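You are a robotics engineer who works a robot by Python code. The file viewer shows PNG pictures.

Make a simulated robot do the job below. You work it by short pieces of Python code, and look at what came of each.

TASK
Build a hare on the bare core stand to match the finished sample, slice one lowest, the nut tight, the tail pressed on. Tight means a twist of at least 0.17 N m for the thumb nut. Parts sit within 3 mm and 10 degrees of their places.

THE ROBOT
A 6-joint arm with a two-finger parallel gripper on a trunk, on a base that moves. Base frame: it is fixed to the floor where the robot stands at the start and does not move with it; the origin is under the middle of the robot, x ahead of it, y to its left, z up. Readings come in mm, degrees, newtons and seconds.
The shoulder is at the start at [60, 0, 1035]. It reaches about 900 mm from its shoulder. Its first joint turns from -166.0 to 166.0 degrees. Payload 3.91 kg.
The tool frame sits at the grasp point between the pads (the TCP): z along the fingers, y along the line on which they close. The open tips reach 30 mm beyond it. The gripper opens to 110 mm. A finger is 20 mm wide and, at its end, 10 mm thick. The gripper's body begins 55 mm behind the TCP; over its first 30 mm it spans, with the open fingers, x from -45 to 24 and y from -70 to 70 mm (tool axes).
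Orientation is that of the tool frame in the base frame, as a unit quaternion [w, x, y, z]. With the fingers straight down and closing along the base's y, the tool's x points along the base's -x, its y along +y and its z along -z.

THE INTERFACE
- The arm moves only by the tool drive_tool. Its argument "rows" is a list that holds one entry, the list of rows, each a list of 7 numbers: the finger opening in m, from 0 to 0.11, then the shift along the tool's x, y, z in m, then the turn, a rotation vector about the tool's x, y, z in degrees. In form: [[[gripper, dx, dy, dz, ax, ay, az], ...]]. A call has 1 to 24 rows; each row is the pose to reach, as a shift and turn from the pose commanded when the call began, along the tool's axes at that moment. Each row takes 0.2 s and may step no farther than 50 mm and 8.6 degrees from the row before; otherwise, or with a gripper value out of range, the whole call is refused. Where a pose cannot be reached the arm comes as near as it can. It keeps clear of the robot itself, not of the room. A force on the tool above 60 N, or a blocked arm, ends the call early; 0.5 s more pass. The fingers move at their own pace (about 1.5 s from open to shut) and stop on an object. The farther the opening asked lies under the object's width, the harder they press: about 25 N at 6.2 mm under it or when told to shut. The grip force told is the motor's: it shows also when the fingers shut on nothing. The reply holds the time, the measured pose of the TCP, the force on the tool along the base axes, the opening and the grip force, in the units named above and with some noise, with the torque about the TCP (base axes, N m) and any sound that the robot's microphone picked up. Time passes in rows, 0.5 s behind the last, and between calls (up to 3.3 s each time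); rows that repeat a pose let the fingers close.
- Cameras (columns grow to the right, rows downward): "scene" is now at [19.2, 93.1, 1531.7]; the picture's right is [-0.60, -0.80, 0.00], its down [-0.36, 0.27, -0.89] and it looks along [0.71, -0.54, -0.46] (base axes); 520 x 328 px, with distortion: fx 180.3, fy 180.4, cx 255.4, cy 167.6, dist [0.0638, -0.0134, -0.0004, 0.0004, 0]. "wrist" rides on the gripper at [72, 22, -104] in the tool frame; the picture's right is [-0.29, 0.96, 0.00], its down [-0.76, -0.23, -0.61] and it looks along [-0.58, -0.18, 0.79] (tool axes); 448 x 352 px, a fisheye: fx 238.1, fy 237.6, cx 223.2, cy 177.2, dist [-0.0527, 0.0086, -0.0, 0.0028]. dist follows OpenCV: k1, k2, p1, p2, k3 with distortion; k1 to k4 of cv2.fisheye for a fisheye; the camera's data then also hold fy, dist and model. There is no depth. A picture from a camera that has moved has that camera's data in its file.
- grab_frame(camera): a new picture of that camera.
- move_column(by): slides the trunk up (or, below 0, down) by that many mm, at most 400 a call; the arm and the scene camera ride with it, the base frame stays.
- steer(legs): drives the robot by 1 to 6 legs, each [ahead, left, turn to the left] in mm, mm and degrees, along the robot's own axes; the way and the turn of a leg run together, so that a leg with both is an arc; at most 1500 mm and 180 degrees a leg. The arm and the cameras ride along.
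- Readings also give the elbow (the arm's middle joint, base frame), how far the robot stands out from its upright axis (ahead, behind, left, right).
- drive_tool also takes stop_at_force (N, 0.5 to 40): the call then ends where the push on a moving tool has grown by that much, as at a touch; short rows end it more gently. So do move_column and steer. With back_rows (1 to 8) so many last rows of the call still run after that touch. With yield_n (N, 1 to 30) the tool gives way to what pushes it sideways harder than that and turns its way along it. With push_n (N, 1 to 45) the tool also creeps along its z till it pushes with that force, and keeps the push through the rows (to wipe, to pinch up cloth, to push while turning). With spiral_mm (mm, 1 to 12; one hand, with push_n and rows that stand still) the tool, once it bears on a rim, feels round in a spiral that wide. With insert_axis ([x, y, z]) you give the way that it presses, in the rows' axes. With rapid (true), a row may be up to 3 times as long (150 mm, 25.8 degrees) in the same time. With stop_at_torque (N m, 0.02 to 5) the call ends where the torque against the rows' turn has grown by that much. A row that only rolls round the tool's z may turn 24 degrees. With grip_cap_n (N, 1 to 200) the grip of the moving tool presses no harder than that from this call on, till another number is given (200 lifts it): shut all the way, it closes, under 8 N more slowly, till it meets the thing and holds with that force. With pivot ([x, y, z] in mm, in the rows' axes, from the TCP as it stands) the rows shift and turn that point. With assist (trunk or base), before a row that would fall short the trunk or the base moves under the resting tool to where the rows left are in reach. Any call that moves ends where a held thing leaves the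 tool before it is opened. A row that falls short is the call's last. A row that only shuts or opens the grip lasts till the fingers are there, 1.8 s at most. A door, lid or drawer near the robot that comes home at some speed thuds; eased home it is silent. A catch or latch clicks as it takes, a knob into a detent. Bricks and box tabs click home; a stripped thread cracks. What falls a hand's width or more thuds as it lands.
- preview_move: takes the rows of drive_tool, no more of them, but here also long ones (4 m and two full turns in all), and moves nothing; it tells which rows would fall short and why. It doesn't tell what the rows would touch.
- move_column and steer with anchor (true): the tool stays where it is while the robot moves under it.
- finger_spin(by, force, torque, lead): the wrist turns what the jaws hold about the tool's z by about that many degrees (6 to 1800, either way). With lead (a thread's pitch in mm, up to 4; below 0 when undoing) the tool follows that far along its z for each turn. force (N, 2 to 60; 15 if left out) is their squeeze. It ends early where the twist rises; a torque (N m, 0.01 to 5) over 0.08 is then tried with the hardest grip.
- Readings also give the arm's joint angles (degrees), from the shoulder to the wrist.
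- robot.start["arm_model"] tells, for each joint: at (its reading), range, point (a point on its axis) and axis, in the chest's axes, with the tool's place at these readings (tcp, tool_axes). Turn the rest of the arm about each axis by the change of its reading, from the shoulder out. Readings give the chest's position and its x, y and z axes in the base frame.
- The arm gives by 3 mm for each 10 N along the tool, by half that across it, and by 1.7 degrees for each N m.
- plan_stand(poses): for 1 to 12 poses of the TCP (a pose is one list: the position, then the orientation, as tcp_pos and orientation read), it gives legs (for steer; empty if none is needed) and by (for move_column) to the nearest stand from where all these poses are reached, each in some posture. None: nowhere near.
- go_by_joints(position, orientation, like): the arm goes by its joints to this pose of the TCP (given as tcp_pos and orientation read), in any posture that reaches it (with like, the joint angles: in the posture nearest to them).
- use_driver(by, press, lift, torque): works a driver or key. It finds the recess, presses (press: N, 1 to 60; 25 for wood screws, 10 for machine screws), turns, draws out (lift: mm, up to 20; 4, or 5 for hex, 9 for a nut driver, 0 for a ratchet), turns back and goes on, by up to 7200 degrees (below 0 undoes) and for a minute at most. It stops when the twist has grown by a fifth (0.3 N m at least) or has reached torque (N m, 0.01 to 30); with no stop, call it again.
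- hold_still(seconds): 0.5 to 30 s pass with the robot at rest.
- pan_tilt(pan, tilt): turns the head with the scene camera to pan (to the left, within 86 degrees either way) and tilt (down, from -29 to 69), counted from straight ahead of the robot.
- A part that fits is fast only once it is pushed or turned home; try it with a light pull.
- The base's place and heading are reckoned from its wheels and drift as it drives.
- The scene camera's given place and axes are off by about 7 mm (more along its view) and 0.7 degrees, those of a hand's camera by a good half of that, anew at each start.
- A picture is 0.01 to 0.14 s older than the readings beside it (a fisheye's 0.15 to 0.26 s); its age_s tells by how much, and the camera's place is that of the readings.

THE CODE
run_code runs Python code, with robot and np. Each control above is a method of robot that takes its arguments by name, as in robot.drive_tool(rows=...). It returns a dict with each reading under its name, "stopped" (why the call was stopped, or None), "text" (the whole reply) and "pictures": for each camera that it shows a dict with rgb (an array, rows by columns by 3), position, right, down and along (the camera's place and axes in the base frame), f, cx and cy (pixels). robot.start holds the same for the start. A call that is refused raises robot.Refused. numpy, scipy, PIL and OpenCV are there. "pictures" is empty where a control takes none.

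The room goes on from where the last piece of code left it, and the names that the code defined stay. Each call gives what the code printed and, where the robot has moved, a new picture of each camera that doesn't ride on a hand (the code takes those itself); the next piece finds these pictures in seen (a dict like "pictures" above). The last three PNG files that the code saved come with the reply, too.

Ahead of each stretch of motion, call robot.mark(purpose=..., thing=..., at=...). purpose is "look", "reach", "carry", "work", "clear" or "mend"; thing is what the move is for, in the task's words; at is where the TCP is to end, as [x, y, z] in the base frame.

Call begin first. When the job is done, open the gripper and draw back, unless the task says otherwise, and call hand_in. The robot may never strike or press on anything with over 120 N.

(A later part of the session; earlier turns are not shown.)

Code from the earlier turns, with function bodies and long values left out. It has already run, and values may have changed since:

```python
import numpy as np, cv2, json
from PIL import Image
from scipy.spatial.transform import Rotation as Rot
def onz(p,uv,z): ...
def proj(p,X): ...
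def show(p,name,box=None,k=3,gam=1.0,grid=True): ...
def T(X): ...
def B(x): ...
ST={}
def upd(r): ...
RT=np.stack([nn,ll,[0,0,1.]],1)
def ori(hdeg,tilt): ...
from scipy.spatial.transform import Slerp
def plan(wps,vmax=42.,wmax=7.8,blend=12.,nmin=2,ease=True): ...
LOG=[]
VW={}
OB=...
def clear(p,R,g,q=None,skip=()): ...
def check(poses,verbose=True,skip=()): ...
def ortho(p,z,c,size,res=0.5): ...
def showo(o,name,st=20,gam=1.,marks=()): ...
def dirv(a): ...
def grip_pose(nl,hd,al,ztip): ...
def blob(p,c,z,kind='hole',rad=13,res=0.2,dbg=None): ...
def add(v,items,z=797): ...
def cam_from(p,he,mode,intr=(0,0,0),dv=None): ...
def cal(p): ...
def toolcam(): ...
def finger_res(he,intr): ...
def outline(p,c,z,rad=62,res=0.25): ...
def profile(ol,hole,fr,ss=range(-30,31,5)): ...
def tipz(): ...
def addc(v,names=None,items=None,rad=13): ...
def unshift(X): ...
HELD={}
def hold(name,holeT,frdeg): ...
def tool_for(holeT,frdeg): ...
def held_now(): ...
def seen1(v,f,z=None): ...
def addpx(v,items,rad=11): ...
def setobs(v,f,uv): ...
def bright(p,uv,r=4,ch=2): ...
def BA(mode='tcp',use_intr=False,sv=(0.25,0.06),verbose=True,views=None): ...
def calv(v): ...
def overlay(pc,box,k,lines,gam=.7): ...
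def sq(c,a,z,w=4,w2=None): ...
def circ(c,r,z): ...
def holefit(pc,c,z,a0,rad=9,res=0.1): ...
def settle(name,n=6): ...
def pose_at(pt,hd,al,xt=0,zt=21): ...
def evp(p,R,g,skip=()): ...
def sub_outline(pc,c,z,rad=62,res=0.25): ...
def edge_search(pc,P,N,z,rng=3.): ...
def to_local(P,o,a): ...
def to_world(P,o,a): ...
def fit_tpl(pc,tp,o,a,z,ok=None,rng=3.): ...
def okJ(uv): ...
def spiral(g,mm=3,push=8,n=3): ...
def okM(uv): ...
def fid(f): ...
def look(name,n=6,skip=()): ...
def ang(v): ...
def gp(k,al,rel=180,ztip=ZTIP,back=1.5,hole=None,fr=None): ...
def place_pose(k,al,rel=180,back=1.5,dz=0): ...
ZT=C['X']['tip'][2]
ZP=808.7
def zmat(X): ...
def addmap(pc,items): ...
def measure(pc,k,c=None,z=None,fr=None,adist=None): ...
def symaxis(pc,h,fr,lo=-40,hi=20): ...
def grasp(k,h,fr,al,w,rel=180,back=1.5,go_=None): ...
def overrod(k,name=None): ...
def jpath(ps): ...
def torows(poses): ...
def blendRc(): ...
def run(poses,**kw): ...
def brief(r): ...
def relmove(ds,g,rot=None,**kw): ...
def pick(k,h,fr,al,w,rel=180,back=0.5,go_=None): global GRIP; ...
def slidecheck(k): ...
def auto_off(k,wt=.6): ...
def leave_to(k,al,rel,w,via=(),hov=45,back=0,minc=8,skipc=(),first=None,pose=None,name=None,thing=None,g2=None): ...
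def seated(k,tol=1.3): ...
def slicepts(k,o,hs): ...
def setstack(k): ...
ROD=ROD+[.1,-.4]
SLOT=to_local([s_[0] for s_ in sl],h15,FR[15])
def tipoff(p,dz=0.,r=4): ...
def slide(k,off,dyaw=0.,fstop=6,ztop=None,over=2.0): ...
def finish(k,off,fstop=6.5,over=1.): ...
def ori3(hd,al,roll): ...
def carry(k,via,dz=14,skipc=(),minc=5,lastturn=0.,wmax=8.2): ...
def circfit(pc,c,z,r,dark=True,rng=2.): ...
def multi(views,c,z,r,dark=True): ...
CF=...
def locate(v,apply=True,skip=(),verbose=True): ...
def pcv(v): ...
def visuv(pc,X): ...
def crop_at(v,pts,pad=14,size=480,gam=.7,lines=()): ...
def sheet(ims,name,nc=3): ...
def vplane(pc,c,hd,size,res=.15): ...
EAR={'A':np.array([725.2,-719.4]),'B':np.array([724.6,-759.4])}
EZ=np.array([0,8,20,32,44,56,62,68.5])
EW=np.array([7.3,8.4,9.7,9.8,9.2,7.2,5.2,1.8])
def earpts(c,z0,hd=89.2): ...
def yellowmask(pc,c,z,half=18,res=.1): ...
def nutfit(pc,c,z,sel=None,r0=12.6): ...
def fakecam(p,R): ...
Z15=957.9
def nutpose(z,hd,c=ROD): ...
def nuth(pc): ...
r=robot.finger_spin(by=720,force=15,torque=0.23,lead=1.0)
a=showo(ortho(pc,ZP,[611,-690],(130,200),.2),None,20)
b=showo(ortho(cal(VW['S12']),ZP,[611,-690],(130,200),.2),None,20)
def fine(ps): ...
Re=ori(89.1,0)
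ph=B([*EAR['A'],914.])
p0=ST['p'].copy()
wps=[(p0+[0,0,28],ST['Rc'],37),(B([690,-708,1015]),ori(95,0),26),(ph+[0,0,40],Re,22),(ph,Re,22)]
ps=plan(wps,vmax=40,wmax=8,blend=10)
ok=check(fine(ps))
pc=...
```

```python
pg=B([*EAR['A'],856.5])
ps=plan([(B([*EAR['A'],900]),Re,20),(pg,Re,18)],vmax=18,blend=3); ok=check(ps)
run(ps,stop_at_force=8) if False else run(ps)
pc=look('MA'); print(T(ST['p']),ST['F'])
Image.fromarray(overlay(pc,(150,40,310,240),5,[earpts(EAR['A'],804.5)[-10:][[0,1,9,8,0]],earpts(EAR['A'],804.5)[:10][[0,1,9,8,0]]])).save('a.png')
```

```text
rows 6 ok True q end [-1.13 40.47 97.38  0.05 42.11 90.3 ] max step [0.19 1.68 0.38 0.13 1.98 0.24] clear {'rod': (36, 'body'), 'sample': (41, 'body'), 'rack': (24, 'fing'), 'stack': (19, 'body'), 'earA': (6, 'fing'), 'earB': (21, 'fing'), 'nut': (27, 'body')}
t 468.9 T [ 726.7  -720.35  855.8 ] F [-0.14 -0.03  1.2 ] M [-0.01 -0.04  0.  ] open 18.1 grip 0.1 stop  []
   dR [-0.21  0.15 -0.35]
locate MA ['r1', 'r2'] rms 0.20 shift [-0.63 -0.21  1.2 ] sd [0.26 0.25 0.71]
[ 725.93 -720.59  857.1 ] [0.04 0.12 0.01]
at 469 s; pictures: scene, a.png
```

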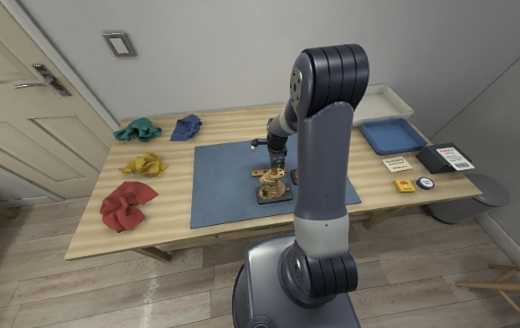

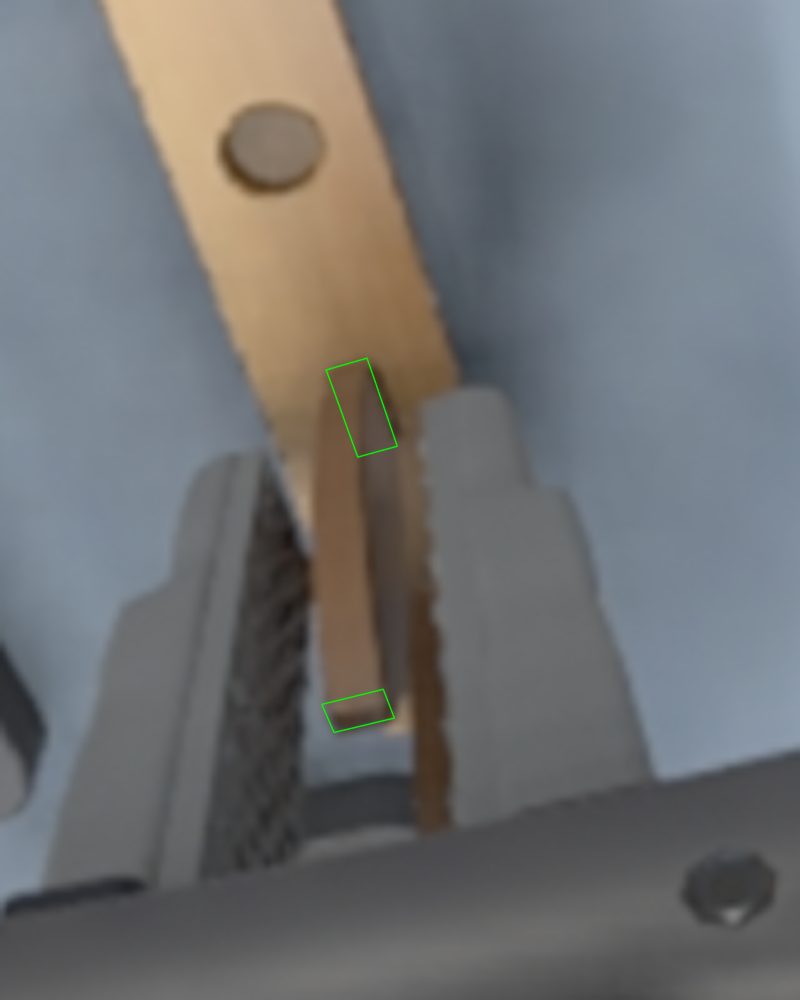

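```python
d=np.array([-0.65,0.9,0]); r=relmove([d,d,d],[12,0,0]); GRIP=0
pc=look('GA'); print(T(ST['p']),ST['F'])
Image.fromarray(overlay(pc,(150,40,310,240),5,[earpts(EAR['A'],804.5)[-10:][[0,1,9,8,0]],earpts(EAR['A'],804.5)[:10][[0,1,9,8,0]]])).save('a.png')
```

```text
t 470.3 T [ 725.   -718.72  855.6 ] F [ 1.65  0.4  -0.4 ] M [-0.01 -0.06 -0.02] open 5.4 grip 24.6 stop  ['mean force: [0.87, 0.49, -0.25]']
   dR [ 0.38 -0.14 -0.07]
locate GA ['r1', 'r2'] rms 0.12 shift [-0.05 -1.01  1.28] sd [0.24 0.26 0.76]
[ 724.95 -719.73  856.88] [ 1.47  0.05 -0.06]
at 471 s; pictures: scene, a.png
```

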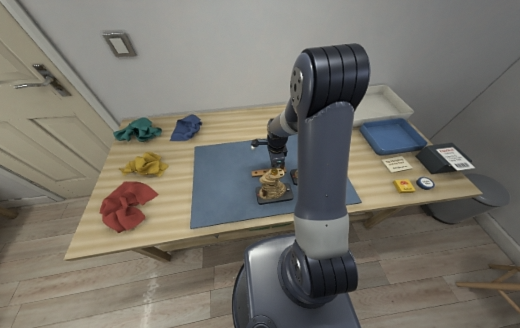

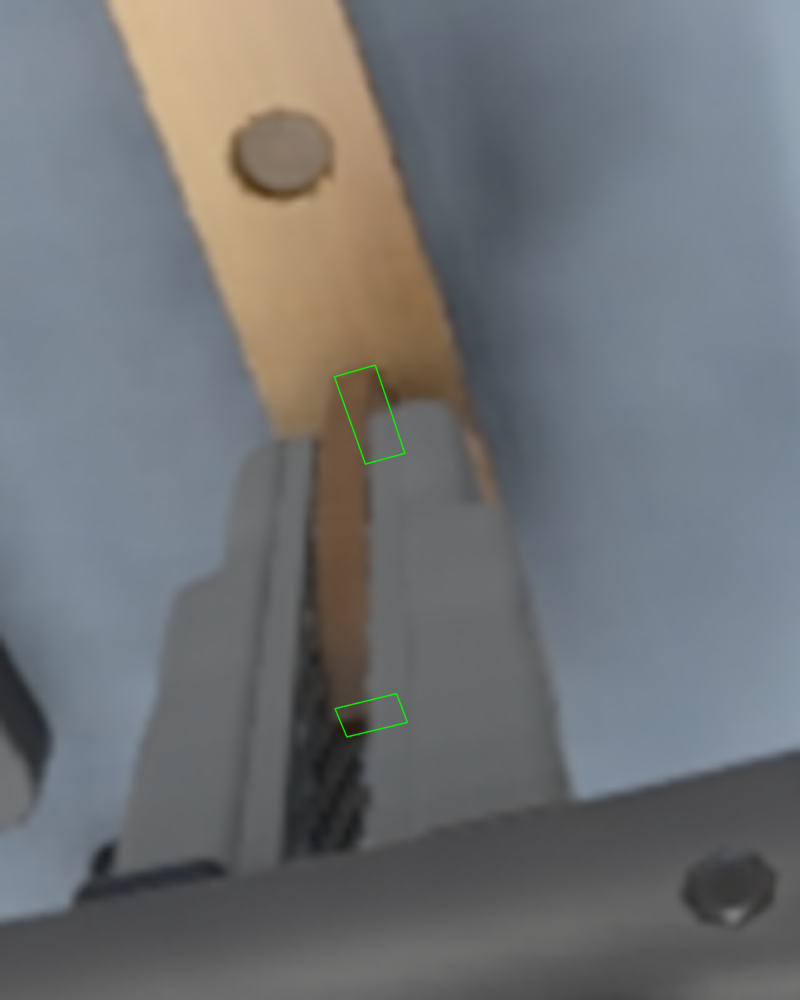

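```python
hold('earA',np.array([T(ST['p'])[0],-719.42,804.5]),89.1); print(HELD['p'])
SF=np.array([619.85,-710.5]); SNr=np.array([601.75,-710.1]); HY=88.8
robot.mark(purpose='carry',thing='first ear into its slot',at=tool_for([*SF,Z15],HY)[0].tolist())
r=relmove([(0.2,0,z) for z in (2,6,13,24)],GRIP)
pc=look('LA'); h,e=held_now(); print(h,e,ST['F'])
def earlines(h,hd,tl=10,tw=5):
    u=dirv(hd); v=dirv(hd+90); up=np.array([0,0,1.]); L=[]
    for t in(-3,3):
        L.append([h+u*w+v*t+up*z for z,w in list(zip(EZ,EW))[::-1]]+[h+u*tw+v*t,h+u*tw+v*t-up*tl,h-u*tw+v*t-up*tl,h-u*tw+v*t]+[h-u*w+v*t+up*z for z,w in zip(EZ,EW)])
    return L
Image.fromarray(np.hstack([overlay(pc,(190,70,260,150),11,[]),overlay(pc,(190,70,260,150),11,earlines(h,e[0]))])).save('a.png')
```

```text
[ 0.05 -0.08 52.38]
t 472.1 T [ 725.05 -719.81  879.7 ] F [ 0.45  0.54 -0.1 ] M [-0.02  0.   -0.01] open 5.4 grip 25.8 stop  []
   dR [ 0.28  0.15 -0.21]
locate LA ['r1', 'r2'] rms 0.14 shift [-0.28  0.04  0.91] sd [0.27 0.28 0.79]
[ 724.8  -719.37  828.12] [88.95  0.26  0.02] [ 0.22 -0.14 -0.11]
at 473 s; pictures: scene, a.png
```

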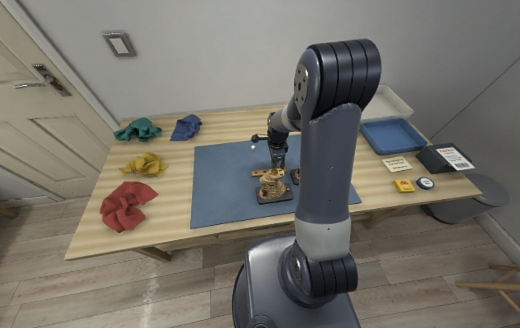

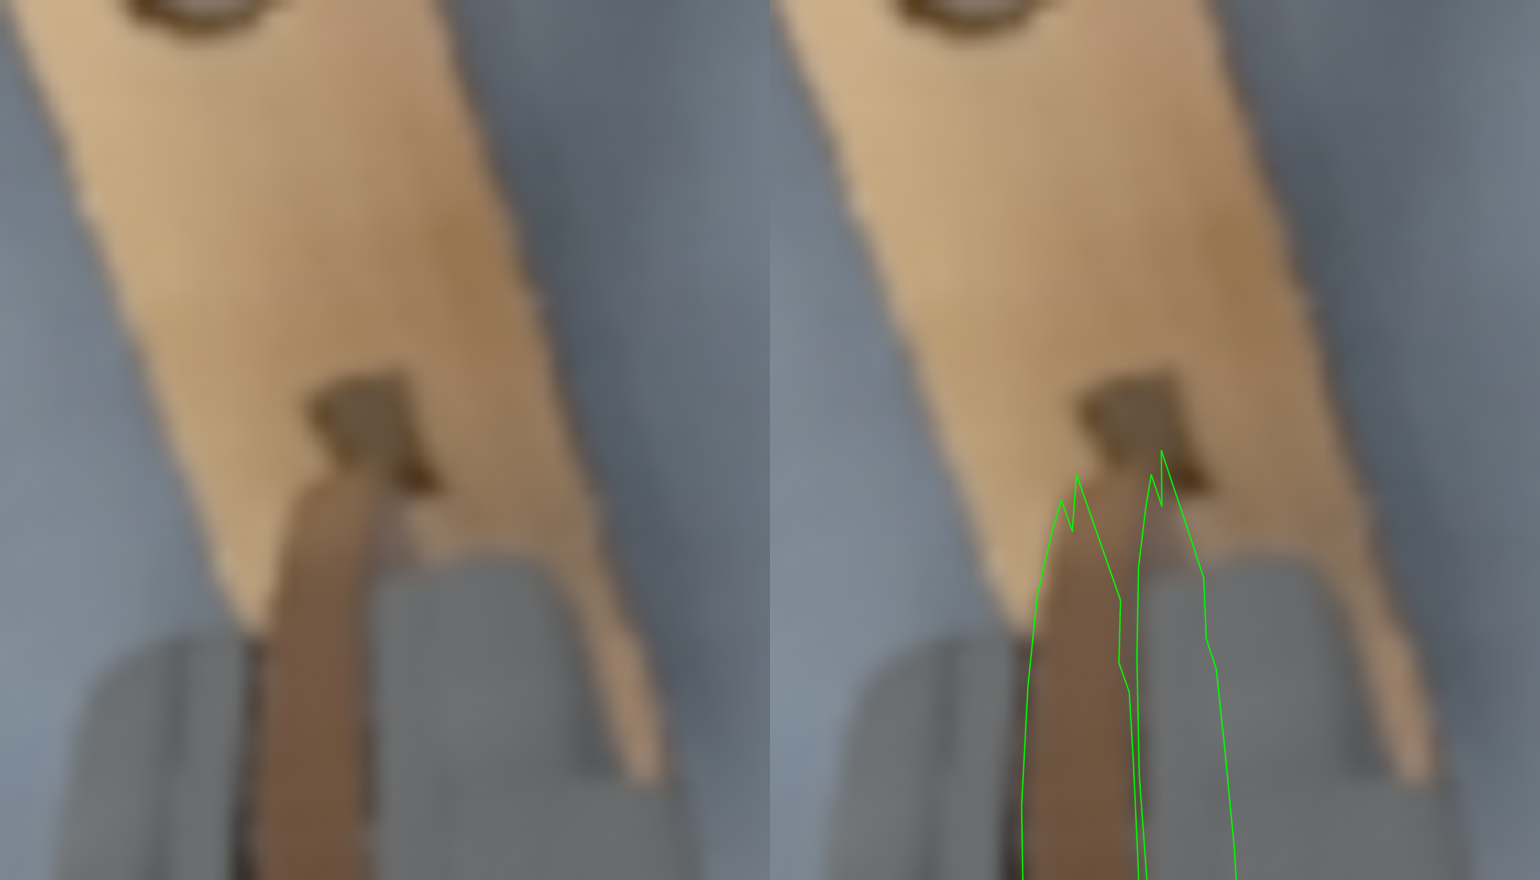

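```python
showo(ortho(pc,802.7,EAR['A'],(30,30),.05),'b.png',5,marks=[np.array([EAR['A']+dirv(89.1)[:2]*a+dirv(179.1)[:2]*b for a,b in((5.3,3.3),(5.3,-3.3),(-5.3,-3.3),(-5.3,3.3))])])
earA_ob=OB.pop('earA')
wps=[(*tool_for([720,-718,900],89),GRIP),(*tool_for([680,-714,975],89),GRIP),(*tool_for([635,-711.5,994],HY),GRIP),(*tool_for([*SF,Z15+27],HY),GRIP),(*tool_for([*SF,Z15+17],HY),GRIP)]
ps=plan(wps,vmax=40,blend=10); ok=check(fine(ps)); print([T(x[0]+x[1]@HELD['p']).round().astype(int).tolist() for x in ps])
if ok and min(v[0] for k,v in ST['mn'].items() if k!='table')>=10:
    run(ps); pc=look('RA',8); h,e=held_now(); print(h,e,ST['F'])
    def rect(c,hd,z,a=5.3,b=3.3): return [np.array([c[0],c[1],z])+dirv(hd)*s*a+dirv(hd+90)*t*b for s,t in((1,1),(1,-1),(-1,-1),(-1,1),(1,1))]
    Image.fromarray(np.hstack([overlay(pc,(185,60,255,140),11,[]),overlay(pc,(185,60,255,140),11,[rect(SF,HY,Z15),rect(SNr,HY,Z15),circ(ROD,2.5,ZT)])])).save('a.png')
    showo(ortho(pc,Z15,[611,-700],(60,70),.08),'c.png',5,marks=[np.array(rect(SF,HY,Z15))[:,:2],np.array(rect(SNr,HY,Z15))[:,:2]])
```

```text
rows 24 ok True q end [ -2.18   7.52 107.3    0.35  65.05  91.73] max step [0.15 1.99 1.42 0.06 1.78 0.16] clear {'rod': (27, 'fing'), 'sample': (43, 'body'), 'rack': (53, 'fing'), 'stack': (19, 'body'), 'earB': (22, 'fing'), 'nut': (25, 'fing')}
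[[724, -719, 844], [721, -718, 881], [712, -717, 915], [695, -716, 947], [675, -714, 975], [643, -712, 990], [624, -711, 983], [620, -710, 975]]
t 474.6 T [ 620.34 -709.24 1026.8 ] F [ 1.27 -0.42  0.4 ] M [-0.01 -0.01  0.01] open 5.4 grip 25.2 stop  []
   dR [0.02 0.25 0.14]
locate RA ['aS', 'r1', 'r2'] rms 0.12 shift [-0.47 -1.68  0.53] sd [0.47 0.59 0.72]
[ 619.94 -710.81  974.95] [88.94  0.11 -0.11] [-0.23  0.11  0.02]
at 475 s; pictures: scene, b.png, a.png, c.png
```

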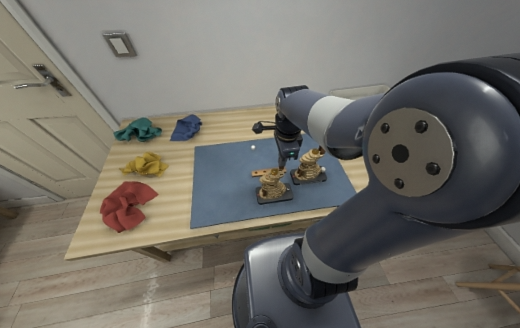

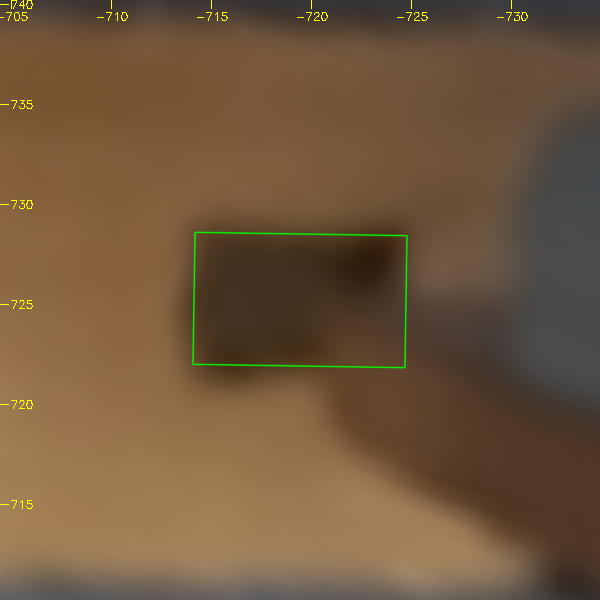

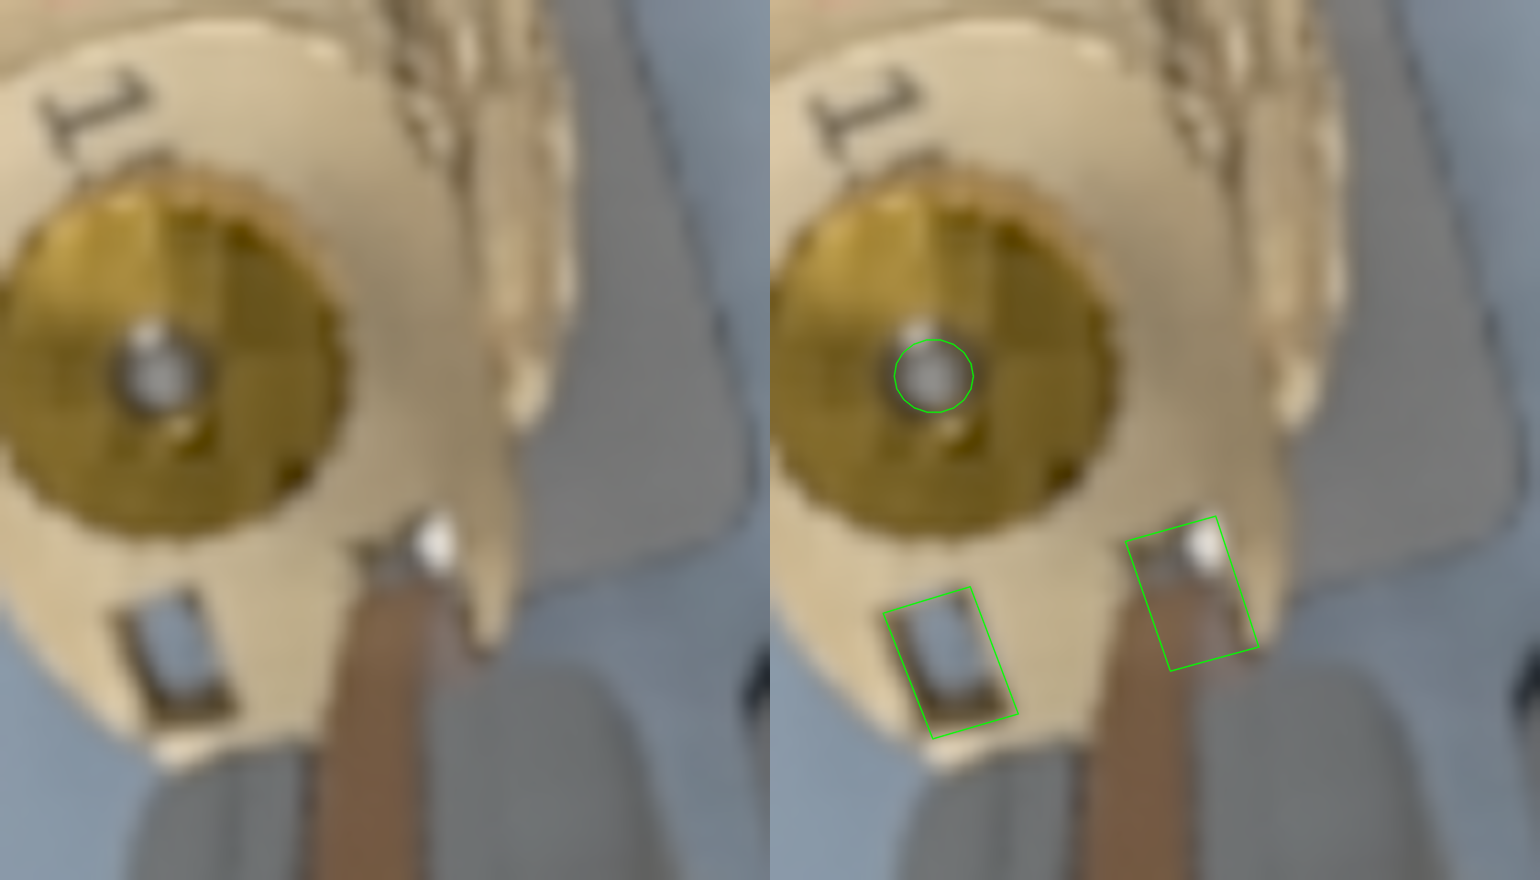

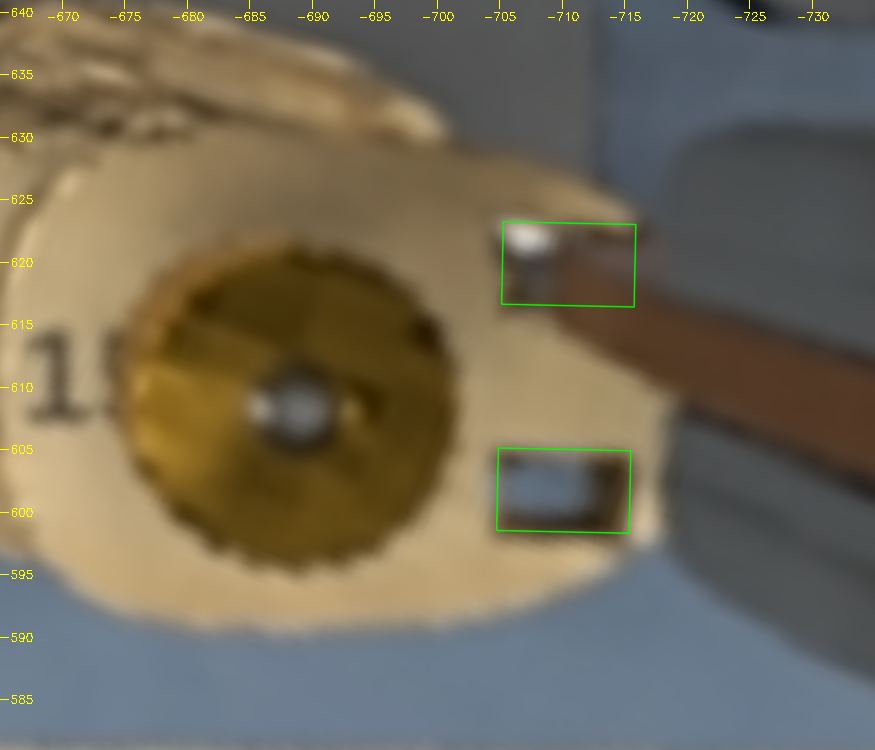

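```python
off=np.array([-0.4,0.25])
r=relmove([(off[0],off[1],-z) for z in (1,4,6,7.5,9,11,13,14.3,15.3,16.3,17.3,18.3)],GRIP,stop_at_force=6)
pc=look('SA',8); h,e=held_now(); print(h,e,ST['F'])
Image.fromarray(np.hstack([overlay(pc,(185,60,255,140),11,[]),overlay(pc,(185,60,255,140),11,[rect(SF,HY,Z15),rect(SNr,HY,Z15),circ(ROD,2.5,ZT)])])).save('a.png')
```

```text
t 477.8 T [ 620.03 -710.69 1009.9 ] F [-0.22  0.6   3.3 ] M [ 0.07 -0.02  0.03] open 5.4 grip 24.8 stop  []
   dR [0.07 0.11 0.12]
locate SA ['aS', 'r2'] rms 0.12 shift [-0.28 -0.5   0.36] sd [0.46 0.46 0.72]
[ 619.6  -710.84  957.88] [88.93  0.16  0.04] [0.11 0.6  4.17]
at 478 s; pictures: scene, a.png
```

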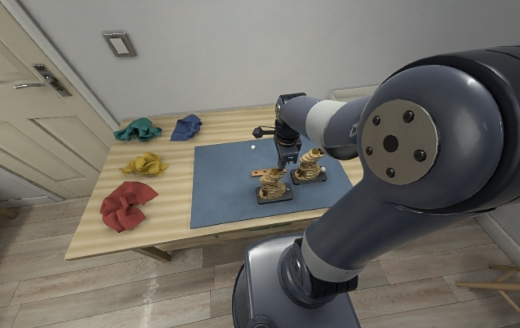

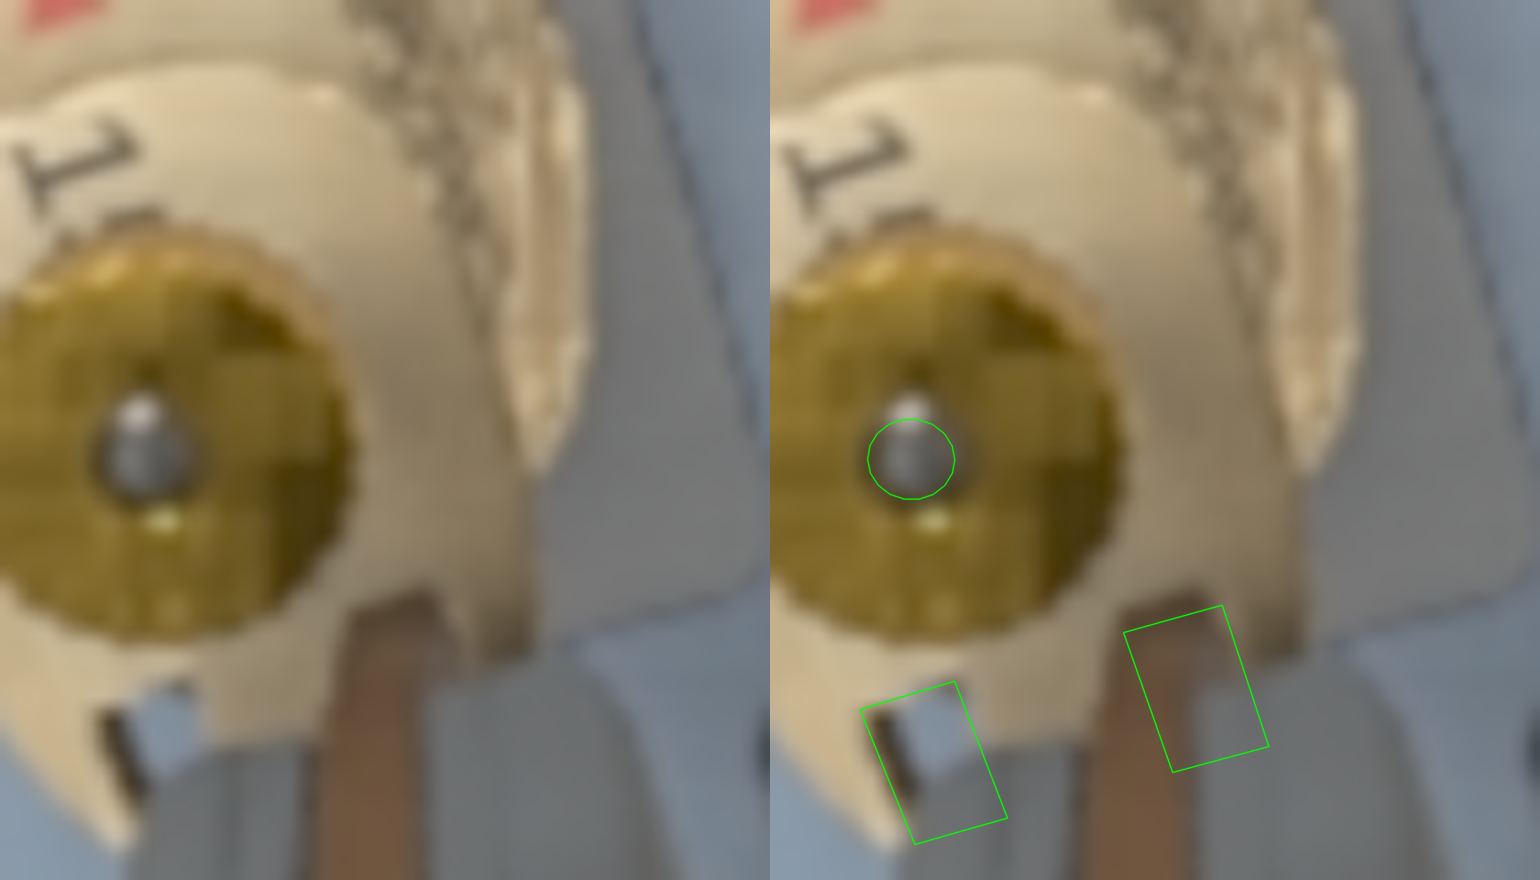

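```python
SF=np.array([619.6,-710.5]); SNr=np.array([601.5,-710.1])
OB['ear1']=earpts(SF,Z15,HY)
def edgepose(c,z0,al,hd=179.,xo=-3.,low=19.5):
    R=ori(hd,al); t=np.radians(al)
    # ear axis crosses tool x=xo at 31 mm over the shoulder; lowest pad corner 'low' over the shoulder
    # z of corner = zc + (-10-xo)*sin - (30-zt)*cos
    zt=30-((31-low)+(-10-xo)*np.sin(t))/np.cos(t)
    return B([c[0],c[1],z0+31])-R@np.array([xo,0,zt]),R,zt
for al in (10,15,20,25):
    p,R,zt=edgepose(EAR['B'],804.5,al); p2,R2,_=edgepose(SNr,Z15,al,178.8)
    print(al,round(zt,1),T(p).round(1),evp(p,R,30),'\n     ',evp(p2,R2,19.5))
    f=dict(VW['Gn']); f['tcp']=p2; f['Rt']=R2; f=cal(f); print('     cam',T(f['position']).round(),proj(f,B([[*SNr,Z15-8],[*SNr,Z15]])).round(1).tolist())
```

```text
10 19.6 [ 725.1 -759.5  855.3] (array([ 4., 45., 90., -1., 55., -4.]), {'sample': (18, 'body'), 'rack': (21, 'fing'), 'stack': (31, 'cam'), 'earB': (5, 'fing'), 'ear1': (26, 'cam')}) 
      (array([ -2.,  12., 106.,   0.,  71.,   2.]), {'rod': (6, 'fing'), 'stack': (19, 'fing'), 'nut': (5, 'fing'), 'ear1': (3, 'fing')})
     cam [ 554. -689. 1122.] [[227.1, 130.9], [226.7, 134.1]]
15 20.0 [ 726.9 -759.5  855.6] (array([ 4., 47., 85., -1., 62., -4.]), {'sample': (22, 'fing'), 'rack': (21, 'fing'), 'earB': (5, 'fing')}) 
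      (array([ -2.,  15., 103.,   0.,  76.,   1.]), {'rod': (6, 'fing'), 'stack': (19, 'fing'), 'nut': (5, 'fing'), 'ear1': (2, 'fing')})
     cam [ 566. -689. 1126.] [[228.3, 134.8], [227.7, 137.2]]
20 20.3 [ 728.8 -759.5  855.6] (array([ 4., 50., 81., -2., 69., -4.]), {'sample': (23, 'fing'), 'rack': (21, 'fing'), 'earB': (5, 'fing')}) 
      (array([ -2.,  19., 100.,   1.,  81.,   1.]), {'rod': (7, 'fing'), 'stack': (19, 'fing'), 'nut': (5, 'fing'), 'ear1': (2, 'fing')})
     cam [ 578. -689. 1129.] [[229.5, 138.8], [228.7, 140.5]]
25 20.6 [ 730.6 -759.6  855.4] (array([ 4., 53., 77., -2., 75., -3.]), {'sample': (23, 'fing'), 'rack': (21, 'fing'), 'earB': (5, 'fing')}) 
      (array([-2., 22., 97.,  1., 86.,  1.]), {'rod': (7, 'fing'), 'stack': (19, 'fing'), 'nut': (5, 'fing'), 'ear1': (1, 'fing')})
     cam [ 590. -689. 1131.] [[230.7, 142.9], [229.7, 143.8]]
at 478 s; pictures: none, as the robot has not moved
```

```python
pB,RB,zt=edgepose(EAR['B'],804.5,10,179.1); phB=pB+[0,0,58]
p0=ST['p'].copy(); R0=ST['Rc'].copy()
wps=[(p0+[0,0,66],R0,22),(B([690,-735,1062]),ori(135,5),30),(B([724,-757,1000]),ori(175,10),34),(phB+[0,0,30],RB,34),(phB,RB,34)]
ps=[(p0+[0,0,1],R0,13),(p0+[0,0,3],R0,21)]+[(a,b,max(c,21)) for a,b,c in plan(wps,vmax=40,wmax=8.2,blend=8)]
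ps[2]=(ps[2][0]+[0,0,2],ps[2][1],ps[2][2])
ok=check(fine(ps)[3:]); print(len(ps),[T(x[0]).round().astype(int).tolist() for x in ps])
print([clear(*x)['ear1'] for x in fine(ps)][3:30])
if ok and min(v[0] for k,v in ST['mn'].items() if k not in('table','ear1','nut','rod'))>=10 and ST['mn']['ear1'][0]>=3:
    robot.mark(purpose='reach',thing='second ear',at=pB.tolist())
    run(ps); pc=look('NB'); print(T(ST['p']))
    Image.fromarray(overlay(pc,(120,20,330,200),5,earlines(np.array([*EAR['B'],804.5]),89.1)[1:])).save('a.png')
```

```text
rows 54 ok True q end [ 4.11 38.43 88.19 -0.91 63.36 -4.42] max step [0.37 1.15 1.33 0.31 2.21 3.02] clear {'rod': (15, 'fing'), 'sample': (25, 'body'), 'stack': (23, 'fing'), 'earB': (18, 'fing'), 'nut': (10, 'fing'), 'ear1': (5, 'fing')}
19 [[620, -711, 1011], [620, -711, 1013], [620, -711, 1029], [620, -711, 1064], [628, -714, 1075], [639, -718, 1072], [651, -722, 1070], [662, -726, 1068], [674, -729, 1065], [685, -733, 1063], [694, -737, 1055], [700, -742, 1043], [707, -746, 1031], [713, -750, 1020], [720, -754, 1008], [724, -758, 988], [725, -759, 951], [725, -759, 924], [725, -759, 913]]
[(5, 'fing'), (6, 'fing'), (7, 'fing'), (7, 'fing'), (7, 'fing'), (7, 'fing'), (7, 'fing'), (7, 'fing'), (11, 'fing'), (12, 'fing'), (15, 'fing'), (18, 'fing'), (18, 'fing'), (17, 'fing'), (16, 'fing'), (16, 'fing'), (15, 'fing'), (16, 'fing'), (17, 'fing'), (19, 'fing'), (22, 'fing'), (26, 'fing'), (29, 'fing'), (33, 'fing'), (37, 'fing'), (42, 'fing'), (46, 'fing')]
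t 482.8 T [ 726.13 -758.23  912.9 ] F [ 0.17 -0.1   0.  ] M [ 0.01 -0.03 -0.03] open 33.9 grip 0.0 stop  []
   dR [0.08 0.21 0.26]
locate NB ['aS', 'r1', 'r2'] rms 0.04 shift [ 0.18 -0.2   0.15] sd [0.32 0.35 0.45]
[ 726.3  -758.43  913.35]
at 483 s; pictures: scene, a.png
```

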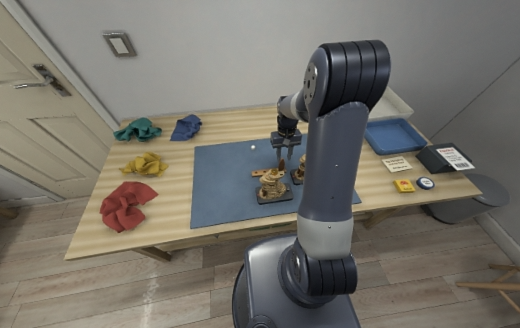

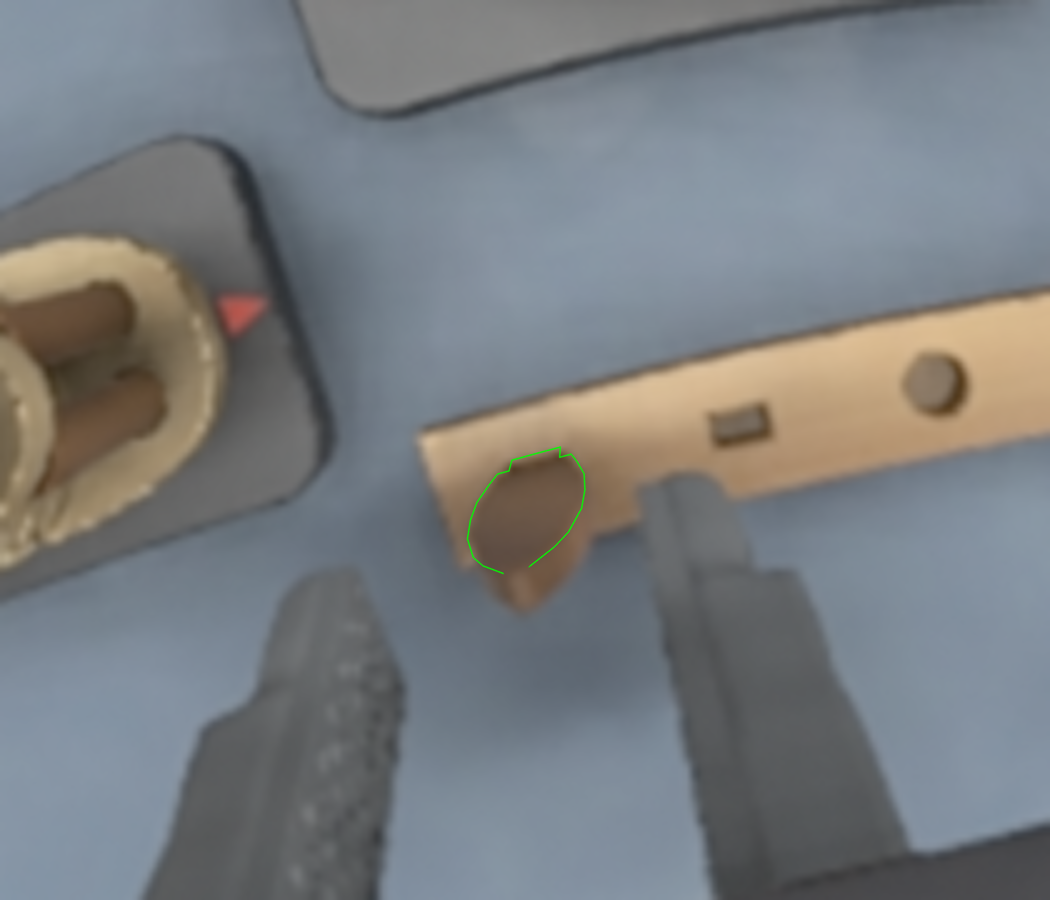

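```python
ps=plan([(pB+[0,0,44],RB,33),(pB,RB,30)],vmax=18,blend=3); ok=check(ps)
run(ps)
pc=look('MB'); print(T(ST['p']),T(pB),ST['F'])
Image.fromarray(np.hstack([overlay(pc,(180,100,280,220),7,[]),overlay(pc,(180,100,280,220),7,earlines(np.array([*EAR['B'],804.5]),89.1)[1:])])).save('a.png')
```

```text
rows 6 ok True q end [ 4.11 44.73 89.72 -0.99 55.48 -4.27] max step [0.16 1.52 0.59 0.09 1.95 0.17] clear {'rod': (52, 'cam'), 'sample': (16, 'body'), 'rack': (21, 'fing'), 'stack': (31, 'cam'), 'earB': (5, 'fing'), 'nut': (42, 'cam'), 'ear1': (26, 'cam')}
t 485.0 T [ 724.03 -758.59  854.2 ] F [-0.07  0.28  0.  ] M [ 0.01 -0.01 -0.01] open 29.7 grip 0.0 stop  []
   dR [-0.18 -0.19 -0.08]
locate MB ['aS', 'r1', 'r2'] rms 0.08 shift [-0.02  0.02  0.44] sd [0.25 0.29 0.3 ]
[ 723.93 -758.52  854.74] [ 725.09 -759.46  855.28] [0.29 0.17 0.21]
at 486 s; pictures: scene, a.png
```

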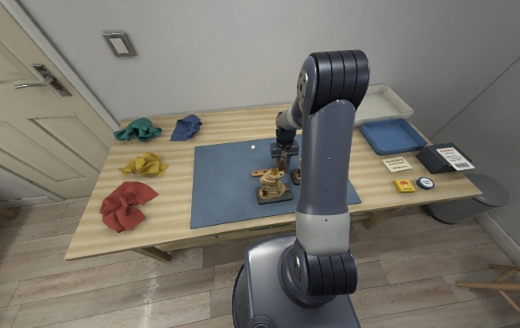

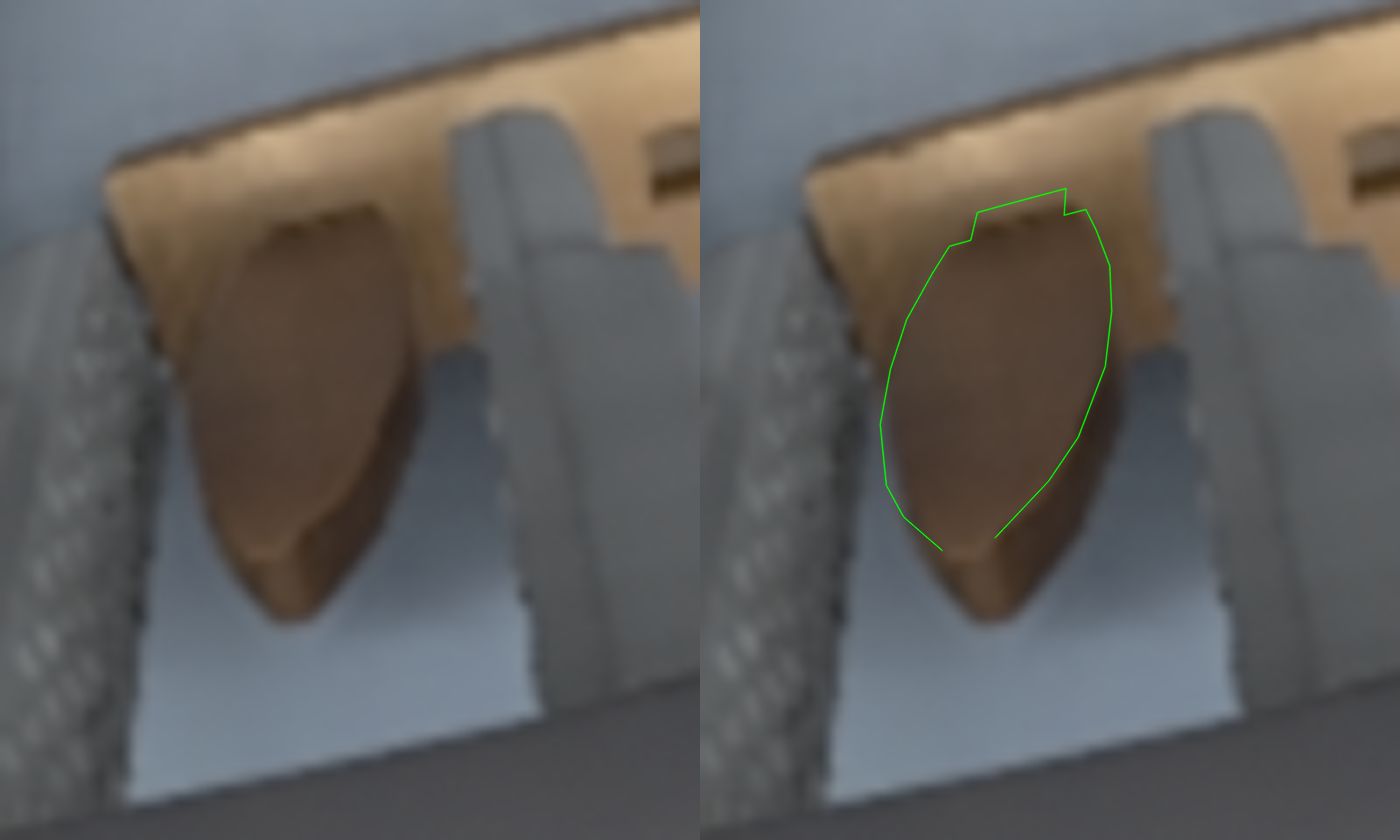

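```python
d=np.array([0.7,-0.8,0.5]); GRIP=10; r=relmove([d,d,d],[24,GRIP,GRIP])
pc=look('GB'); print(T(ST['p']),ST['F'])
hold('earB',np.array([724.6,-759.35,804.5]),89.1); print(HELD['p']); h,e=held_now()
Image.fromarray(np.hstack([overlay(pc,(180,100,280,220),7,[]),overlay(pc,(180,100,280,220),7,earlines(h,e[0])[1:])])).save('a.png')
```

```text
t 486.4 T [ 723.9  -760.15  853.8 ] F [0.62 0.44 0.1 ] M [0.02 0.02 0.03] open 18.7 grip 22.9 stop  ['mean force: [-0.05, -0.06, -0.05]']
   dR [-0.16 -0.17 -0.07]
locate GB ['aS', 'r1', 'r2'] rms 0.05 shift [0.82 0.58 1.19] sd [0.25 0.31 0.32]
[ 724.72 -759.57  854.89] [0.21 0.44 0.33]
[-8.44  0.36 49.68]
at 487 s; pictures: scene, a.png
```

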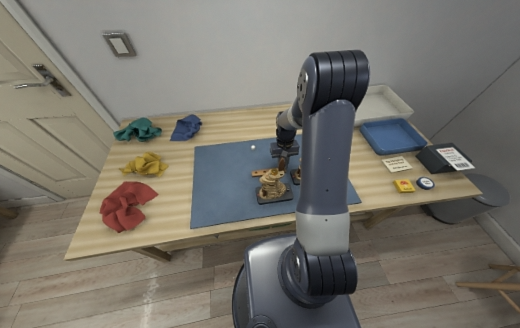

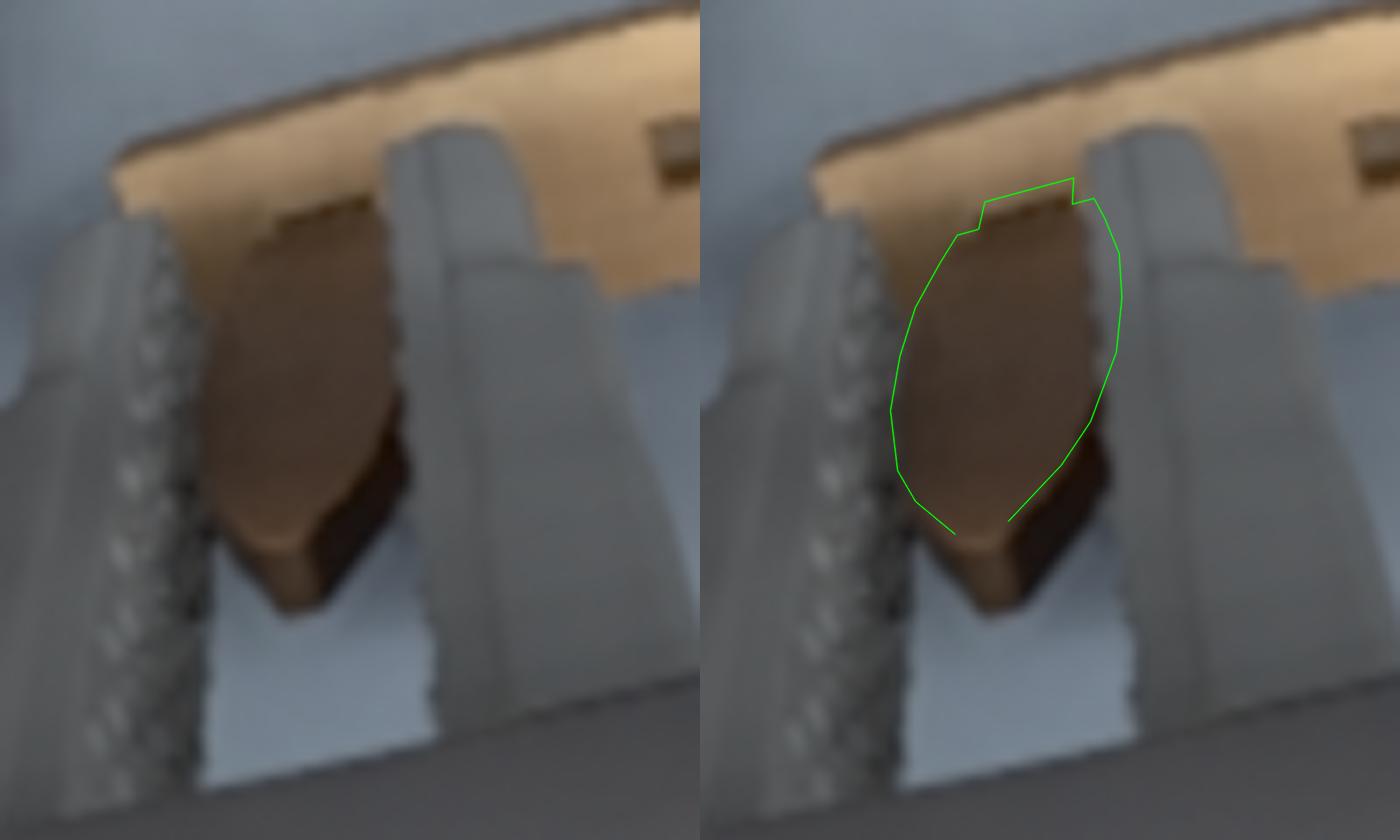

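```python
earB_ob=OB.pop('earB')
HELD['p'][1]=0.2
h,e=held_now()
way=[([h[0],h[1],850],89.1),([720,-758,905],89),([680,-756,965],89),([618,-752,990],HY),([594,-728,990],HY),([599.5,-710.5,986],HY),([*SNr,Z15+16],HY)]
wps=[(*tool_for(x_,f),GRIP) for x_,f in way]
ps=[(ST['p']+[0,0,3],ST['Rc'],GRIP)]+plan(wps,vmax=32,blend=7)
fp=[(a,b,18.7) for a,b,c in fine(ps)]; ok=check(fp); print([T(x_[0]+x_[1]@HELD['p']).round().astype(int).tolist() for x_ in ps])
print([clear(*x_)['ear1'][0] for x_ in fp][-24:])
from scipy.spatial import cKDTree
tr=cKDTree(np.concatenate([OB[k] for k in('ear1','nut','stack','sample')])); print([round(tr.query(earpts(T(a+b@HELD['p'])[:2],T(a+b@HELD['p'])[2]))[0].min()) for a,b,c in fp])
if ok and min(v[0] for k,v in ST['mn'].items() if k not in('table','ear1'))>=10 and ST['mn']['ear1'][0]>=3:
    robot.mark(purpose='carry',thing='second ear into its slot',at=tool_for([*SNr,Z15],HY)[0].tolist())
    run(ps); pc=look('RB',8); h,e=held_now(); print(h,e,ST['F'])
    Image.fromarray(np.hstack([overlay(pc,(185,95,285,215),8,[]),overlay(pc,(185,95,285,215),8,[rect(SNr,HY,Z15),circ(ROD,2.5,ZT)]+earlines(h,e[0],8)[1:])])).save('a.png')
```

```text
rows 39 ok True q end [ -2.33  10.41 105.     0.21  74.31   1.87] max step [1.18 1.6  1.34 0.2  1.36 1.12] clear {'rod': (21, 'fing'), 'sample': (15, 'body'), 'rack': (22, 'fing'), 'stack': (31, 'cam'), 'nut': (21, 'fing'), 'ear1': (3, 'fing')}
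[[724, -759, 808], [725, -760, 818], [724, -759, 847], [722, -759, 876], [719, -758, 904], [704, -757, 929], [688, -756, 953], [666, -755, 971], [639, -753, 982], [613, -747, 990], [597, -726, 989], [600, -712, 981], [602, -710, 974]]
[52, 58, 64, 64, 59, 53, 46, 39, 32, 24, 17, 13, 12, 10, 8, 3, 6, 12, 10, 9, 9, 8, 7, 7]
[32, 32, 32, 32, 33, 33, 37, 43, 50, 56, 55, 54, 53, 52, 51, 49, 47, 46, 45, 46, 49, 52, 54, 48, 40, 33, 27, 23, 20, 18, 13, 12, 17, 16, 15, 13, 11, 8, 7]
t 490.0 T [ 599.59 -710.36 1023.7 ] F [-0.15 -1.2   0.3 ] M [ 0.    0.   -0.01] open 18.7 grip 22.6 stop  []
   dR [-0.02  0.03  0.31]
locate RB ['r1', 'col'] rms 0.10 shift [0.34 0.5  0.51] sd [0.46 0.47 0.66]
[ 599.89 -709.85  974.02] [89.15  0.    0.01] [-0.04  0.   -0.02]
at 490 s; pictures: scene, a.png
```

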